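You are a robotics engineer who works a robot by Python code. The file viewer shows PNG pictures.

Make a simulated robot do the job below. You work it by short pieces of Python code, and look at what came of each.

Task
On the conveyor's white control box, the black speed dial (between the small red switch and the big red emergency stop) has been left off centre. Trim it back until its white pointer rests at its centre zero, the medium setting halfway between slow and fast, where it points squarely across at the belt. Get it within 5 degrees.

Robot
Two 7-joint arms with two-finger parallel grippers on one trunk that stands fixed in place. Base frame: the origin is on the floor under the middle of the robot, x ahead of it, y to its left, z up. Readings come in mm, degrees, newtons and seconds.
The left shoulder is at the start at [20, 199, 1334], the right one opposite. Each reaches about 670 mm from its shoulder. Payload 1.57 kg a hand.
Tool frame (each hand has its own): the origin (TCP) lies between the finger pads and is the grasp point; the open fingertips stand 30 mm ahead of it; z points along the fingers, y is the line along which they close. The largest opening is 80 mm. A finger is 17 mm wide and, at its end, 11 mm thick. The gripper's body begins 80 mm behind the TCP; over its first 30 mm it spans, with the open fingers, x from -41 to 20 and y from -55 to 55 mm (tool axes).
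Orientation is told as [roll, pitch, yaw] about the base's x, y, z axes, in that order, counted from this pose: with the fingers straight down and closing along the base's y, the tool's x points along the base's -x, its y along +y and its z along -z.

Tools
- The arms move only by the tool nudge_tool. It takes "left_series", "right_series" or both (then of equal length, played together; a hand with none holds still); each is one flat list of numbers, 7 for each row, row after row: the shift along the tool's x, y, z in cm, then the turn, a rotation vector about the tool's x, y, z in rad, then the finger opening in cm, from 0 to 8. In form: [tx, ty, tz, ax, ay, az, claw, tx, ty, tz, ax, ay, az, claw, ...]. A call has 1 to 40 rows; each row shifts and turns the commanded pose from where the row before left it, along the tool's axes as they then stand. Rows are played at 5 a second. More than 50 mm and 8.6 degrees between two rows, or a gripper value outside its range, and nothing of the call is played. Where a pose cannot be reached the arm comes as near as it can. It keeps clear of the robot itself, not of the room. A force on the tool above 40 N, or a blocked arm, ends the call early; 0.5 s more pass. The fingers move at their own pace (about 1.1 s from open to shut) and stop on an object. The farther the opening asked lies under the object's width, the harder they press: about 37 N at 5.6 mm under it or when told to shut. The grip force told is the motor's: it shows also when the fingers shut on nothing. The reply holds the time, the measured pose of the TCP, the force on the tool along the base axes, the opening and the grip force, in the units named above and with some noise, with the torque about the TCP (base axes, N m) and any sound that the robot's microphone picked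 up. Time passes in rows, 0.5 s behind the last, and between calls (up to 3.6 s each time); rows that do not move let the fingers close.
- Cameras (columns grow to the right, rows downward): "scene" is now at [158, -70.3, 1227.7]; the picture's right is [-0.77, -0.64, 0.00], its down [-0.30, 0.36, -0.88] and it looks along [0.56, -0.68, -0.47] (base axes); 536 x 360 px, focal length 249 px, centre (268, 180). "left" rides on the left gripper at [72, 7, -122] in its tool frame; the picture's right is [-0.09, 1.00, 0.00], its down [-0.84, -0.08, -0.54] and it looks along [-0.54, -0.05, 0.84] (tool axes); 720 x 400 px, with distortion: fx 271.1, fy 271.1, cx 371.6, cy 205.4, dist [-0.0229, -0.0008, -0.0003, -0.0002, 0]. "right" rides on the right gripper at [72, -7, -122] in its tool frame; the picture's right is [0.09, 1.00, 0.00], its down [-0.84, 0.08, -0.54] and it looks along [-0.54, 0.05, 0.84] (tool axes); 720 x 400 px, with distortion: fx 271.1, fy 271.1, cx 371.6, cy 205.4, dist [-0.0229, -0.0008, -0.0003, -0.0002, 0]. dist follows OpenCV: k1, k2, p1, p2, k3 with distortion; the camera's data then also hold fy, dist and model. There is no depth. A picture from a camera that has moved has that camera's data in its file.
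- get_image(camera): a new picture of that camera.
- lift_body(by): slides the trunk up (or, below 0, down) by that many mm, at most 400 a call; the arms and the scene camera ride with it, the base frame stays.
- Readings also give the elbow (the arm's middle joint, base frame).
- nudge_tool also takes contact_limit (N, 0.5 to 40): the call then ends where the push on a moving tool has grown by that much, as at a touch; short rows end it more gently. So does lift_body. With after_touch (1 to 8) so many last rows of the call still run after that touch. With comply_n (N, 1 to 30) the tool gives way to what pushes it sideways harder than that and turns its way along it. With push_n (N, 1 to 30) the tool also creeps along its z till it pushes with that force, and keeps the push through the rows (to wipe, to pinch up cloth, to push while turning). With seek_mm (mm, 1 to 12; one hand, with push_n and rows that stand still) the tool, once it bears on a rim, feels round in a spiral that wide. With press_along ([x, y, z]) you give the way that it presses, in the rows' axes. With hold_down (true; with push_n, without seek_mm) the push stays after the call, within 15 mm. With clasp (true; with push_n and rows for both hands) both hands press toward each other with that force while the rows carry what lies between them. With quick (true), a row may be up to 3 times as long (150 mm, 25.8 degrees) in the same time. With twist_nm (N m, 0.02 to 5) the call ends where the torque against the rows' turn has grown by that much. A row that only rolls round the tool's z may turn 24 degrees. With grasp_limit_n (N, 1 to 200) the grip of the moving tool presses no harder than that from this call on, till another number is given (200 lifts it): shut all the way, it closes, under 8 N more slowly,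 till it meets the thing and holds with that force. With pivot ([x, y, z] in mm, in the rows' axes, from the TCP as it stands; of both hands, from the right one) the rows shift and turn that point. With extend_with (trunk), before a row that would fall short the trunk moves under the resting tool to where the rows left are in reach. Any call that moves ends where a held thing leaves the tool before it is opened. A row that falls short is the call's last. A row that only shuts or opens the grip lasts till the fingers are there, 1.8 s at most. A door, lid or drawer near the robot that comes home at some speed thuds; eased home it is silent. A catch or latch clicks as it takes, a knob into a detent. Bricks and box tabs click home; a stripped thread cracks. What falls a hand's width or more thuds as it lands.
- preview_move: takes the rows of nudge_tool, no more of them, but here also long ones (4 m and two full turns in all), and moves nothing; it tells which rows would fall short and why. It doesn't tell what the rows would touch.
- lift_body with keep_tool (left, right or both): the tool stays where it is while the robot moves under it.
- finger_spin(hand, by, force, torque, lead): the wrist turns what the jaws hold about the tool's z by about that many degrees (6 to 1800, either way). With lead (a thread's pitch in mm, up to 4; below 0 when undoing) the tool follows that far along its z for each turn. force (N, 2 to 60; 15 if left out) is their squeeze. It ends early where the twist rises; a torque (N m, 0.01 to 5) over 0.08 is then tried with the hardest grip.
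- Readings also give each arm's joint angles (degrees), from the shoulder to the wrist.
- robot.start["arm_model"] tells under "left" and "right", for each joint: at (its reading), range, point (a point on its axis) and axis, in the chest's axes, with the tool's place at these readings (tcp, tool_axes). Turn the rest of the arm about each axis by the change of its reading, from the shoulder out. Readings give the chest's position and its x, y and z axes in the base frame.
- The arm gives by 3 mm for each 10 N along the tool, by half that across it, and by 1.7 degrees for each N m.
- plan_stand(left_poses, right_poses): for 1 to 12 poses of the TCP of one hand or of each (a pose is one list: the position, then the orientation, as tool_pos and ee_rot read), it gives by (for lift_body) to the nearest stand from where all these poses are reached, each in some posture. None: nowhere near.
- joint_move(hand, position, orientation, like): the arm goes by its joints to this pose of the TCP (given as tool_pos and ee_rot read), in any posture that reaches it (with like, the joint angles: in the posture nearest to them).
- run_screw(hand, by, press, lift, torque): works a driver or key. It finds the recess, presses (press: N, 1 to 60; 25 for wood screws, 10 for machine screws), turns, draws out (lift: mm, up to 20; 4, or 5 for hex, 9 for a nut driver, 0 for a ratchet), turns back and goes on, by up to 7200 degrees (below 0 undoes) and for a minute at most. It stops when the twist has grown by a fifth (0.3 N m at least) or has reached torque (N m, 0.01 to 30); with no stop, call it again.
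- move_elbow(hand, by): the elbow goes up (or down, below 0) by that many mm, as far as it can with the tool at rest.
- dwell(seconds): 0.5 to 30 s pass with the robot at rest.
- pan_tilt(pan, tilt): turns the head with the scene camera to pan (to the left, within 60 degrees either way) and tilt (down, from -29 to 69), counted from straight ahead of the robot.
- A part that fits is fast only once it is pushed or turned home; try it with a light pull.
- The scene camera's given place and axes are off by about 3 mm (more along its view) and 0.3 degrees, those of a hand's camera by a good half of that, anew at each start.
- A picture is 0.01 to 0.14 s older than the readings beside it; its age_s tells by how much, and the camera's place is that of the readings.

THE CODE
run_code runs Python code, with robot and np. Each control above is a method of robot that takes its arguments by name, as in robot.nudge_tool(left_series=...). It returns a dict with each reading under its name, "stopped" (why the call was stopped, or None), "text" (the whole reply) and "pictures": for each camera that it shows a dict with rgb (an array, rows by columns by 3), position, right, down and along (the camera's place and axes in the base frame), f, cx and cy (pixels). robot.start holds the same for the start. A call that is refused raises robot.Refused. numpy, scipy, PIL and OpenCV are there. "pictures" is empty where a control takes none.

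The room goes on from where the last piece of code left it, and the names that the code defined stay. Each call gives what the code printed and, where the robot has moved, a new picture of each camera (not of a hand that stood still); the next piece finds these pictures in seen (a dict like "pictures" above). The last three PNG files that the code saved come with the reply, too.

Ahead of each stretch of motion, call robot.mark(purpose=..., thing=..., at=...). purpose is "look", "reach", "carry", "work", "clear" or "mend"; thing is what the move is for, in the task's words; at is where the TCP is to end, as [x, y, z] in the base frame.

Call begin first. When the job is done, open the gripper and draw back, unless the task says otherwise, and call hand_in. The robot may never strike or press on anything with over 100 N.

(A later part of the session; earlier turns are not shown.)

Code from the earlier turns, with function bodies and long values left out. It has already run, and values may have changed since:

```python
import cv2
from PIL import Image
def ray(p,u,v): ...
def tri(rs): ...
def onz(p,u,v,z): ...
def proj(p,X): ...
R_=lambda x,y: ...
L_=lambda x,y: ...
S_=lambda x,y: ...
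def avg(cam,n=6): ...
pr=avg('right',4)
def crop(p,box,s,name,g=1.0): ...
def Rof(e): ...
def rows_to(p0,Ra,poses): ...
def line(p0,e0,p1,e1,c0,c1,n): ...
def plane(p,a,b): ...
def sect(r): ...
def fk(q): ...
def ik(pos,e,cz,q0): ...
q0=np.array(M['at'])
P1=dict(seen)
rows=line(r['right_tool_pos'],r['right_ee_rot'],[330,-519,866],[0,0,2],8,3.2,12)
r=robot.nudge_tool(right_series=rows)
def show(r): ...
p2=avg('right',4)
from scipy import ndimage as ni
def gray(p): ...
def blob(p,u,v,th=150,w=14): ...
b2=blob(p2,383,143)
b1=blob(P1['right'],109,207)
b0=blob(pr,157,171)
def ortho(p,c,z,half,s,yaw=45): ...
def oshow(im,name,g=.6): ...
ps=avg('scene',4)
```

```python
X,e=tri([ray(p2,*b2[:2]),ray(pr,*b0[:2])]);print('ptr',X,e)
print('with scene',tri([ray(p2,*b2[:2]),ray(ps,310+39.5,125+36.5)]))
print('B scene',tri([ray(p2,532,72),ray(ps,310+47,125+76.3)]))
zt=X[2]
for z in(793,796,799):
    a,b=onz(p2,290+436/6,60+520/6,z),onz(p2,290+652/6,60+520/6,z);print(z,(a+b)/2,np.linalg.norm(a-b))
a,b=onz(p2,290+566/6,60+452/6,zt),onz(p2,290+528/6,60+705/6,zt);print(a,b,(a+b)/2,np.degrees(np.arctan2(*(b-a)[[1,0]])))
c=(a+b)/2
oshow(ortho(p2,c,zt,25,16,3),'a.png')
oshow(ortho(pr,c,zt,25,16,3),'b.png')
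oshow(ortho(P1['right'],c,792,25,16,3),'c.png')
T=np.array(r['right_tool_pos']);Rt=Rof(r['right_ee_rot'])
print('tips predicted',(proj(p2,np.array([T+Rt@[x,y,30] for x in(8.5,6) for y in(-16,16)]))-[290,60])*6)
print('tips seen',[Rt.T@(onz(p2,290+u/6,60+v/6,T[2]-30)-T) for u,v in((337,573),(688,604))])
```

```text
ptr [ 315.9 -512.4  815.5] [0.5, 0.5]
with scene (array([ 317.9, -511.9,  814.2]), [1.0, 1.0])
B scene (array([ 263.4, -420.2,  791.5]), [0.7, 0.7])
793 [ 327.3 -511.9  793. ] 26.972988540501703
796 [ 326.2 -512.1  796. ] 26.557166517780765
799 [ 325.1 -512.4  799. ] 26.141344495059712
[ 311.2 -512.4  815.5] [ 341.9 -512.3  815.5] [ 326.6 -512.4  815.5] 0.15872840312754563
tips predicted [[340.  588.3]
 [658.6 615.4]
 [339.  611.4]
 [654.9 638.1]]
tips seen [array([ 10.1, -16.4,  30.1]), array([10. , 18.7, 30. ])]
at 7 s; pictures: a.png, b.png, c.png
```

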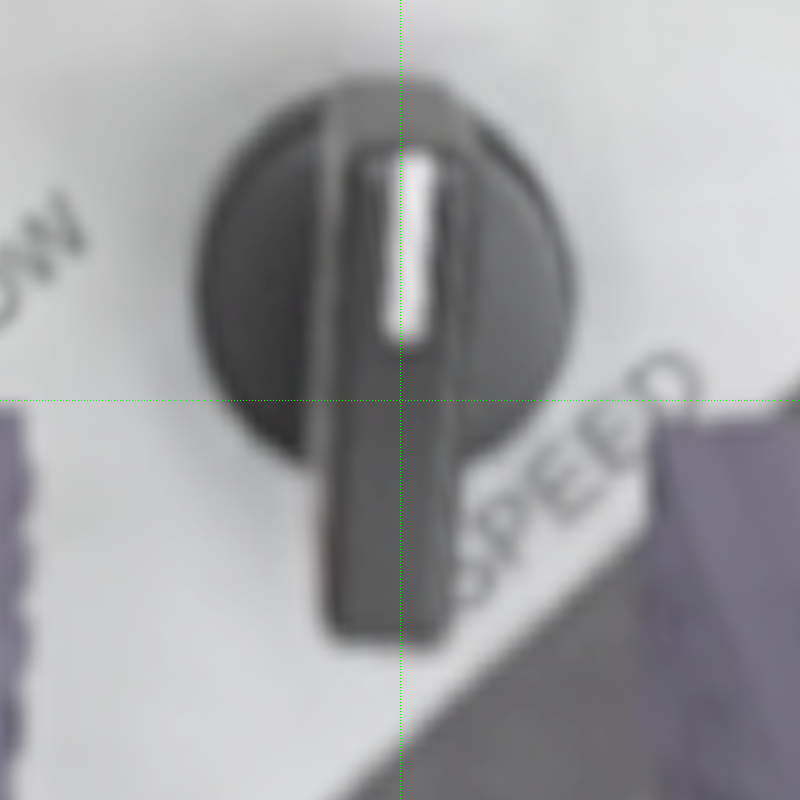

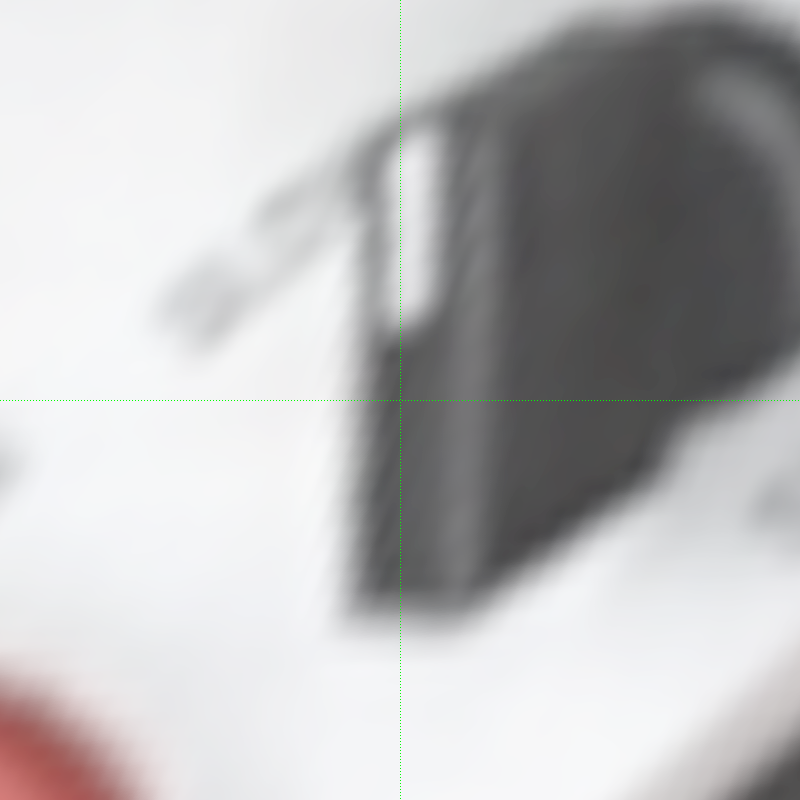

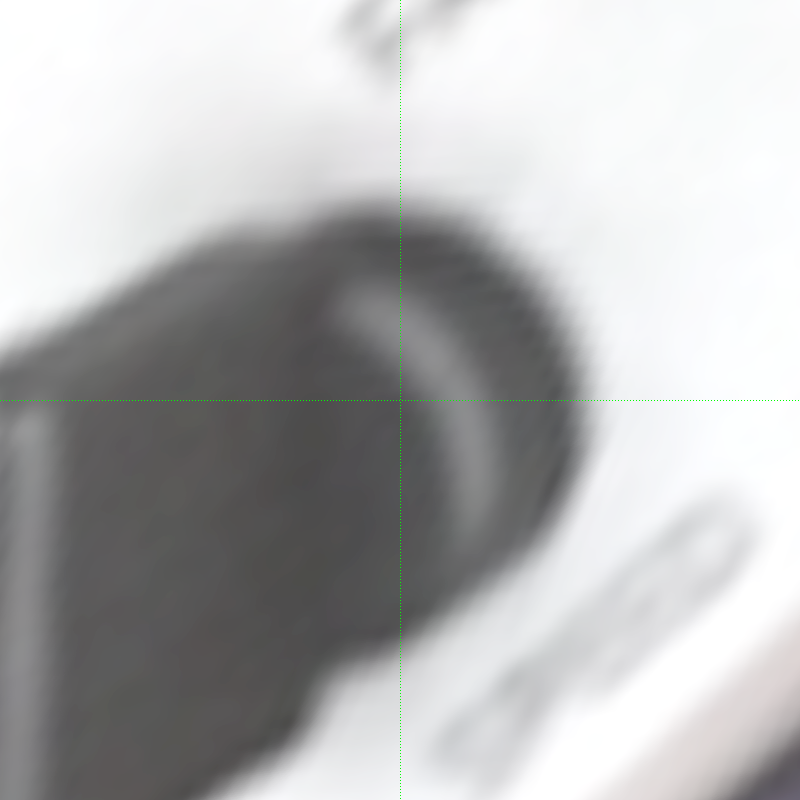

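```python
G=[327.3,-513.2,832]
robot.mark(purpose="reach",thing="black speed dial",at=G)
rows=line(r['right_tool_pos'],r['right_ee_rot'],G,[0,0,0.3],3.2,2.4,7)
r=robot.nudge_tool(right_series=rows,contact_limit=6);show(r)
p3=avg('right',3);crop(p3,(310,100,430,220),7,'a.png',0.6)
ps=avg('scene',3);crop(ps,(310,125,400,205),10,'c.png',.6)
```

```text
None | time: 9.3 ; right_tool_pos: [326.8, -513.2, 830.7] ; right_ee_rot: [0.1, -0.1, 0.4] ; right_wrist_force: [0.5, -0.5, -0.4] ; right_torque: [0.02, 0.01, 0.01] ; right_opening: 22.9 ; right_grasp_force: 0.0 ; right_joint angles: [49.9, 58.9, -28.8, 44.6, 58.9, -92.6, -26.2] ; right_elbow: [136.3, -399.4, 1044.2] ; right joints allow a turn about the tool's z of: [210.0, -140.0]
at 9 s; pictures: scene, right, a.png, c.png
```

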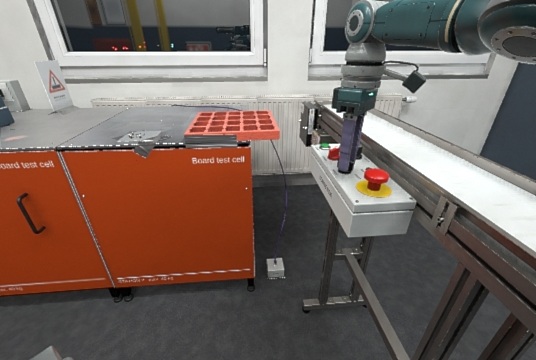

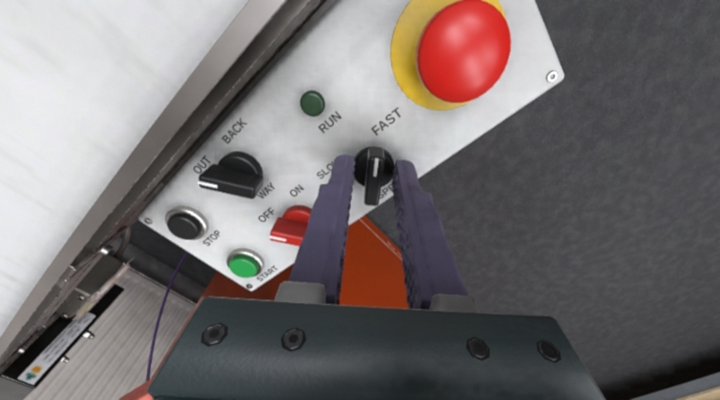

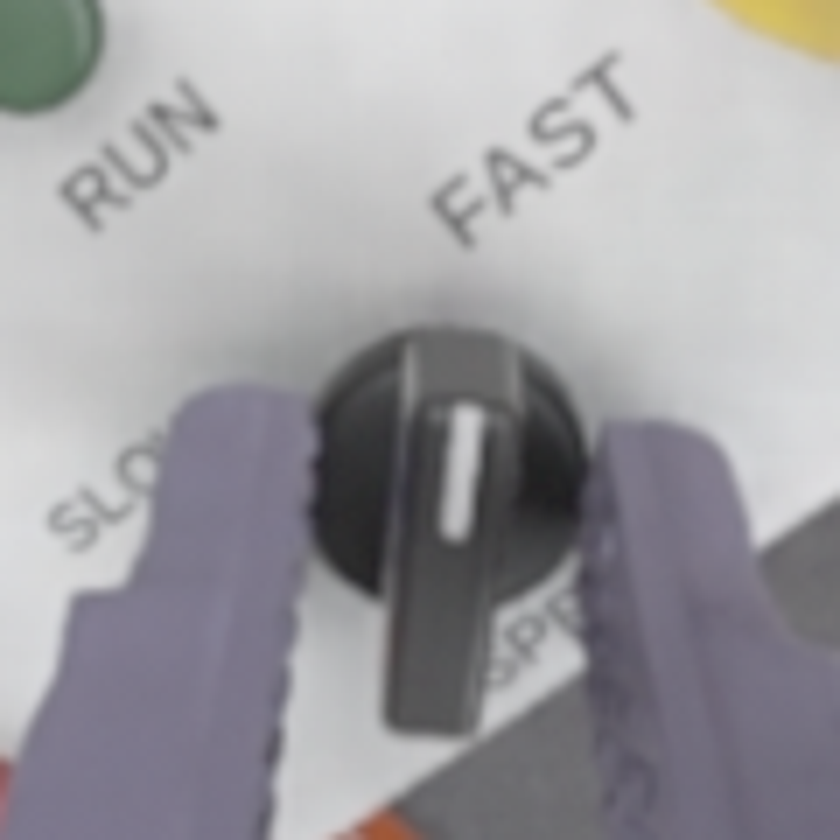

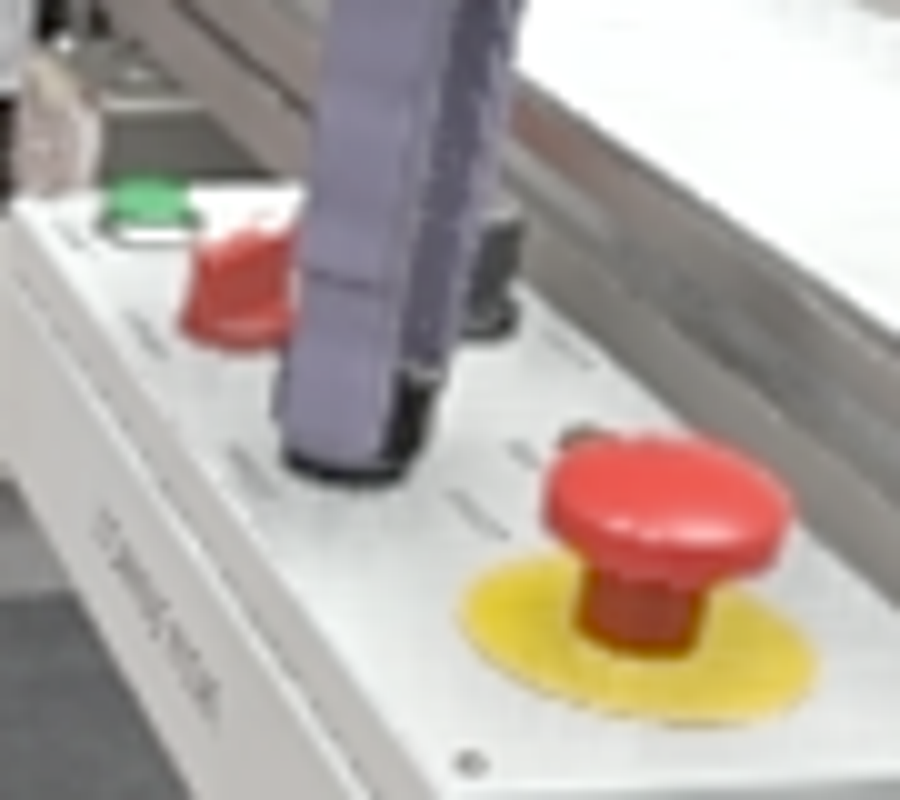

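```python
r=robot.nudge_tool(right_series=[0,0,0,0,0,0,0],grasp_limit_n=15);show(r)
p4=avg('right',3);crop(p4,(310,100,430,220),7,'a.png',0.6)
```

```text
None | time: 11.2 ; right_tool_pos: [326.8, -513.0, 830.7] ; right_ee_rot: [0.2, -0.1, 0.4] ; right_wrist_force: [-2.7, 2.9, 0.8] ; right_mean force: [-1.02, 1.47, 0.74] ; right_torque: [-0.04, -0.07, 0.01] ; right_opening: 9.1 ; right_grasp_force: 14.8 ; right_joint angles: [50.3, 58.8, -28.9, 44.2, 58.7, -92.6, -26.4] ; right_elbow: [137.5, -397.2, 1040.8] ; right joints allow a turn about the tool's z of: [210.0, -140.0]
at 11 s; pictures: scene, right, a.png
```

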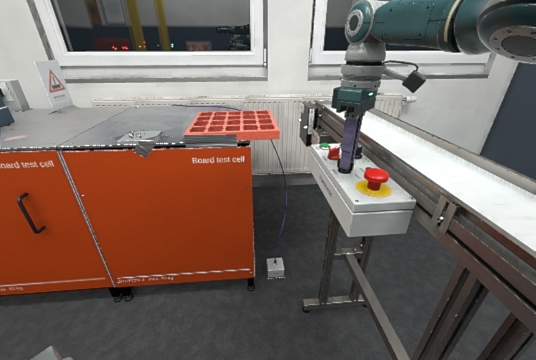

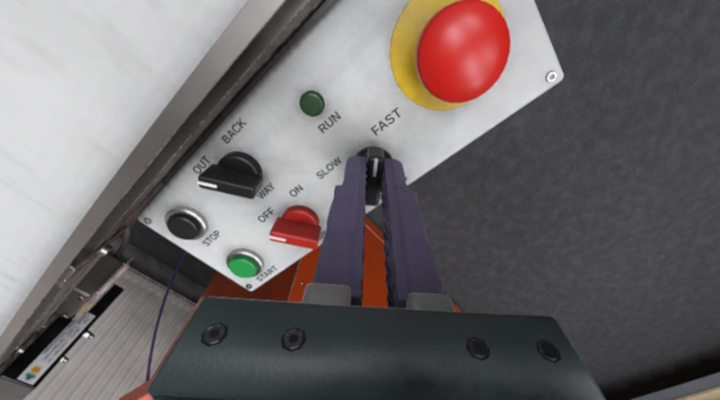

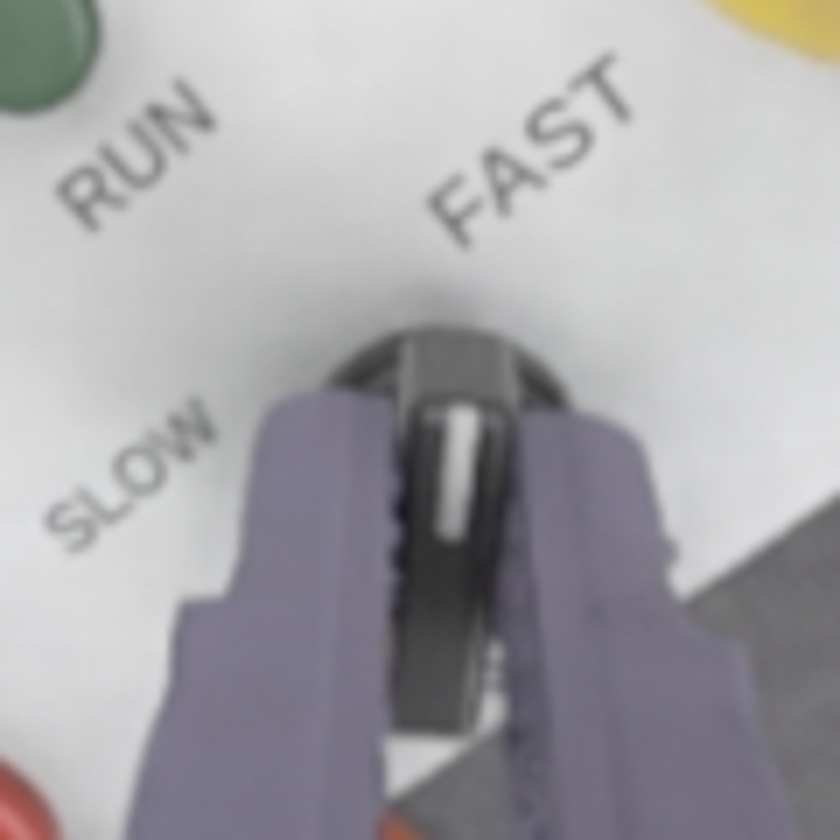

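```python
robot.mark(purpose="work",thing="black speed dial",at=[327,-513,831])
t=np.linspace(0,1,11);s=np.diff(t*t*(3-2*t))
rows=[float(x) for d in s for x in(0,0,0,0,0,-np.radians(44.7)*d,0)]
r=robot.nudge_tool(right_series=rows,twist_nm=0.5);show(r)
p5=avg('right',4)
oshow(ortho(p5,[327,-512.5],815,25,16,45),'a.png')
oshow(ortho(p5,[327,-512.5],792,170,2.7,45),'b.png',1)
```

```text
None | time: 13.4 ; right_tool_pos: [328.5, -514.5, 830.7] ; right_ee_rot: [0.0, -0.1, 45.2] ; right_wrist_force: [0.8, -3.5, -0.2] ; right_torque: [0.08, -0.03, -0.04] ; right_opening: 9.1 ; right_grasp_force: 14.6 ; right_joint angles: [51.4, 59.3, -32.1, 43.7, 60.7, -91.7, -71.1] ; right_elbow: [141.0, -397.3, 1045.8] ; right joints allow a turn about the tool's z of: [250.0, -100.0]
at 13 s; pictures: scene, right, a.png, b.png
```

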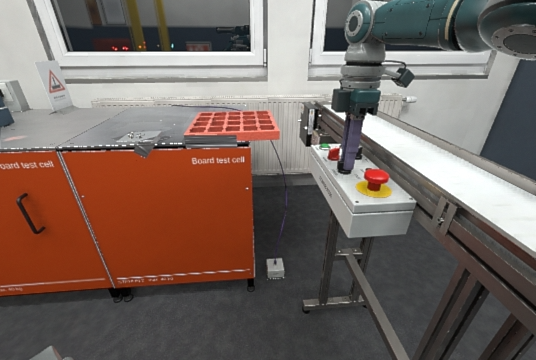

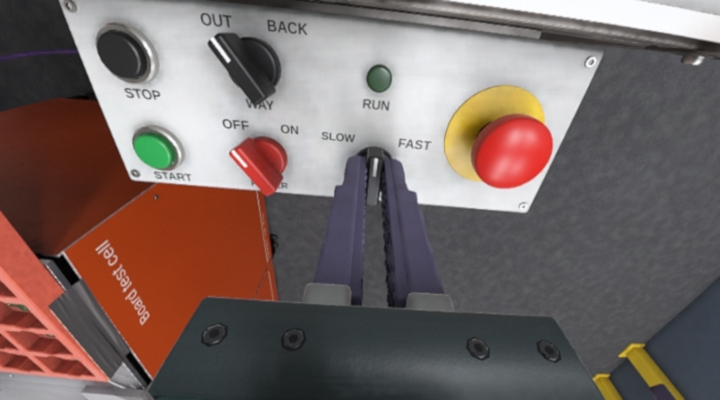

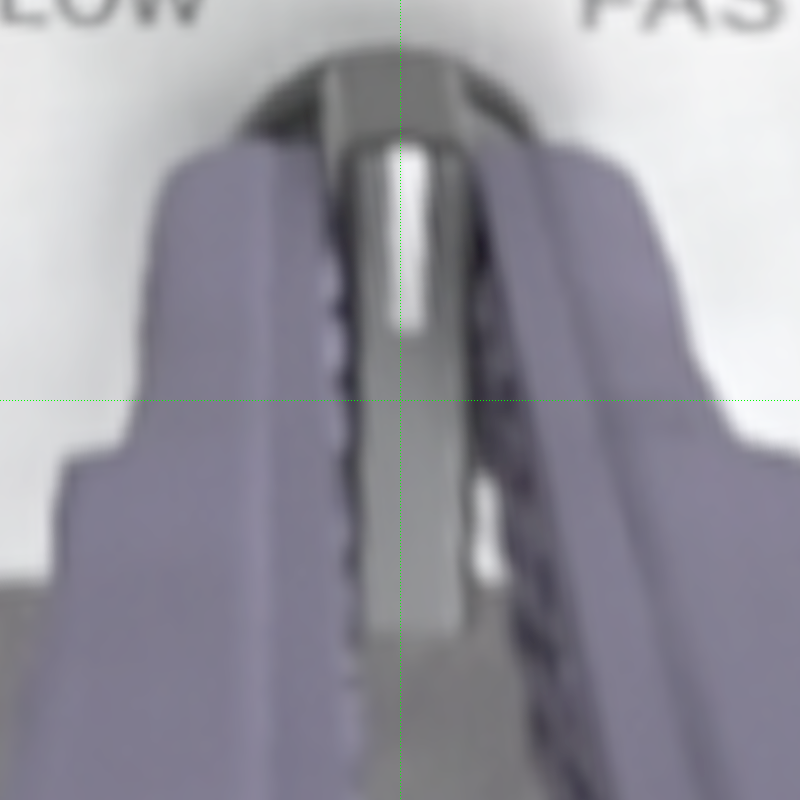

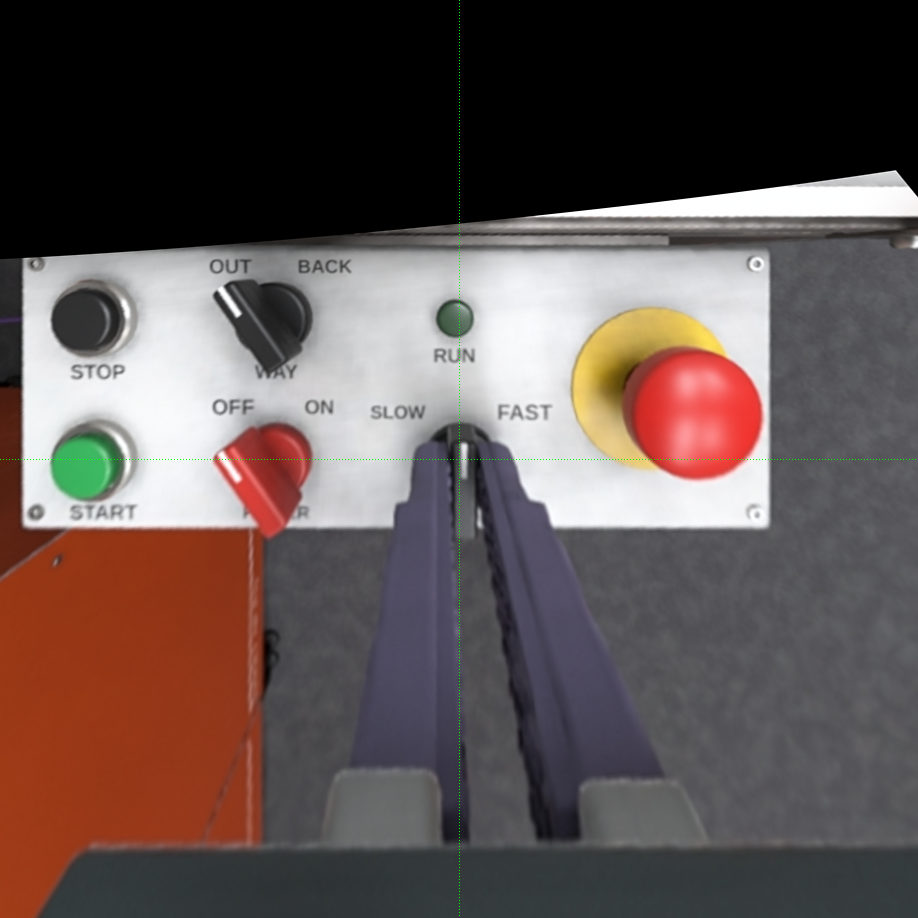

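```python
robot.mark(purpose="clear",thing="black speed dial",at=[328,-514,931])
t=np.linspace(0,1,8);s=np.diff(t*t*(3-2*t))
rows=[0,0,0,0,0,0,3.2]+[float(x) for d in s for x in(0,0,-10*d,0,0,0,3.2)]
print(robot.preview_move(right_series=rows)['text'])
r=robot.nudge_tool(right_series=rows);show(r)
p6=avg('right',5)
o=ortho(p6,[327,-512.5],815,25,16,45)
g=o.astype(float).mean(2)
oshow(o,'a.png')
oshow(ortho(p6,[327,-512.5],792,170,2.7,45),'b.png',1)
```

```text
every row is in reach
None | time: 16.1 ; right_tool_pos: [327.4, -514.0, 932.1] ; right_ee_rot: [-0.2, -0.2, 45.4] ; right_wrist_force: [-0.2, 0.7, 0.4] ; right_torque: [-0.01, 0.01, 0.02] ; right_opening: 31.9 ; right_grasp_force: 0.0 ; right_joint angles: [66.7, 62.3, -32.5, 48.5, 56.5, -108.4, -70.2] ; right_elbow: [143.9, -403.6, 1082.0] ; right joints allow a turn about the tool's z of: [250.0, -100.0]
at 16 s; pictures: scene, right, a.png, b.png
```

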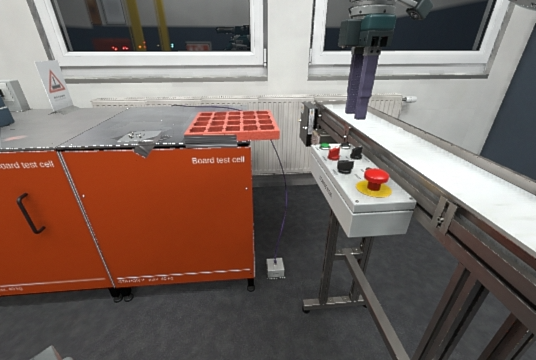

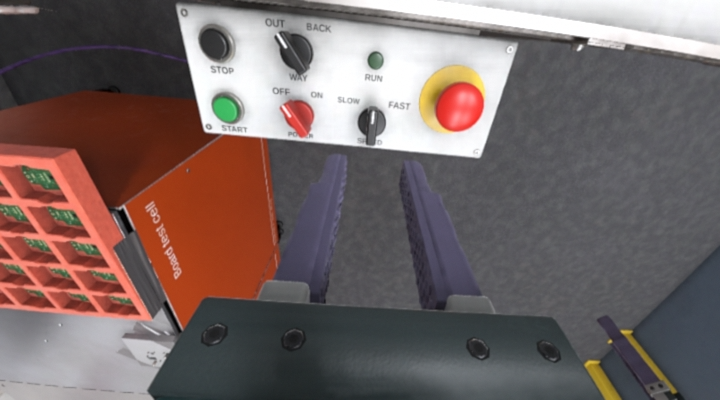

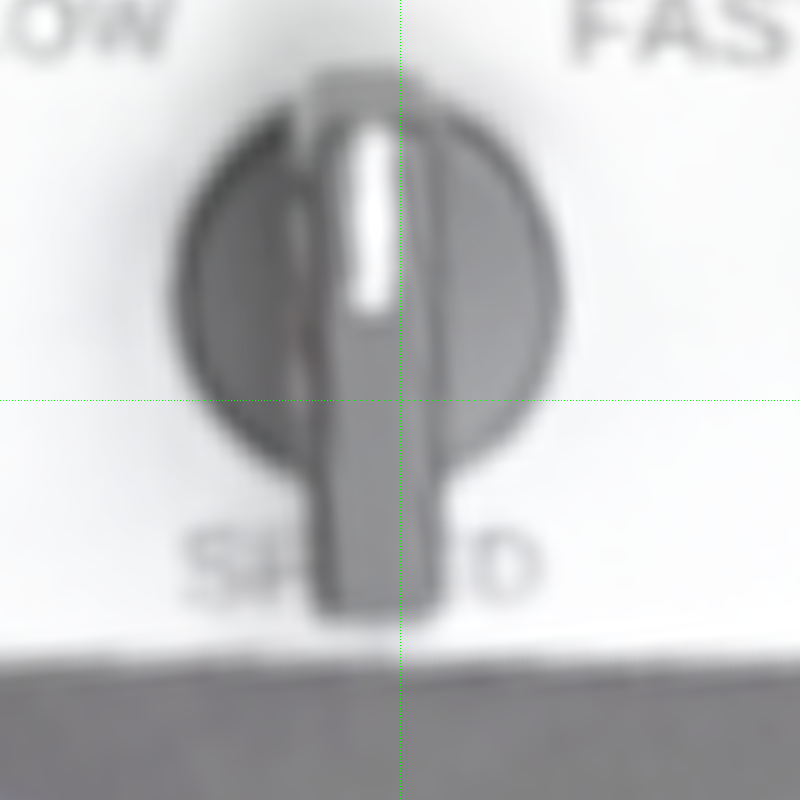

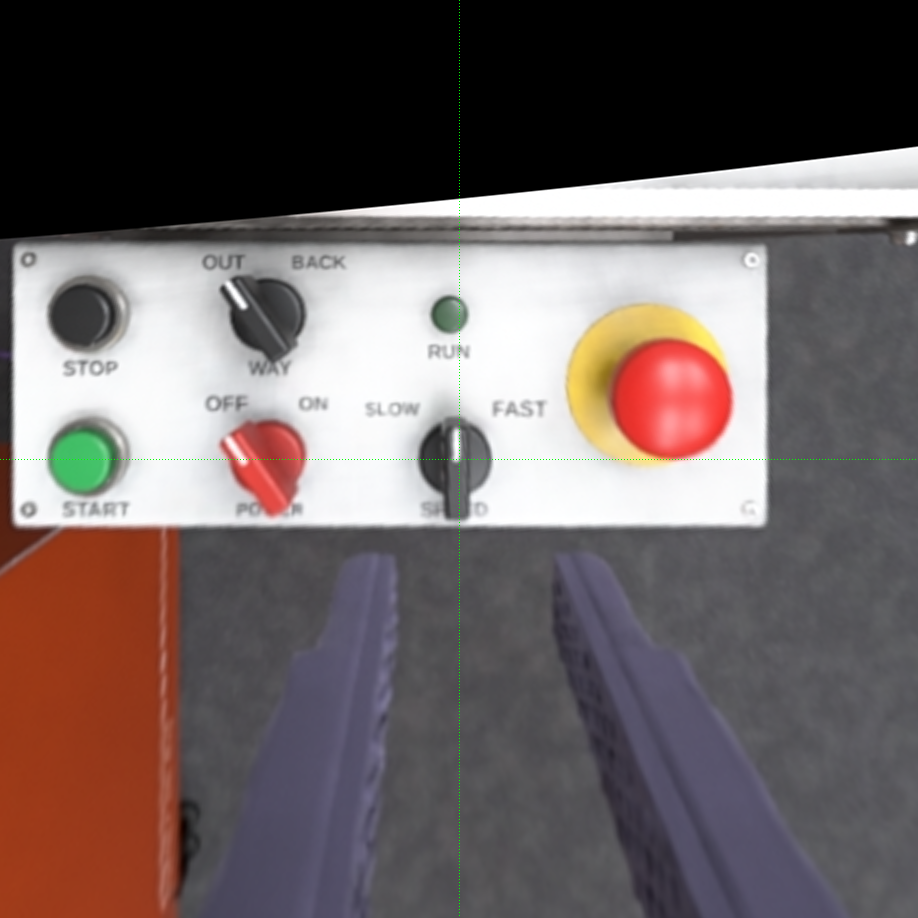

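Request:
hand_in()

```text
Handed in.
```

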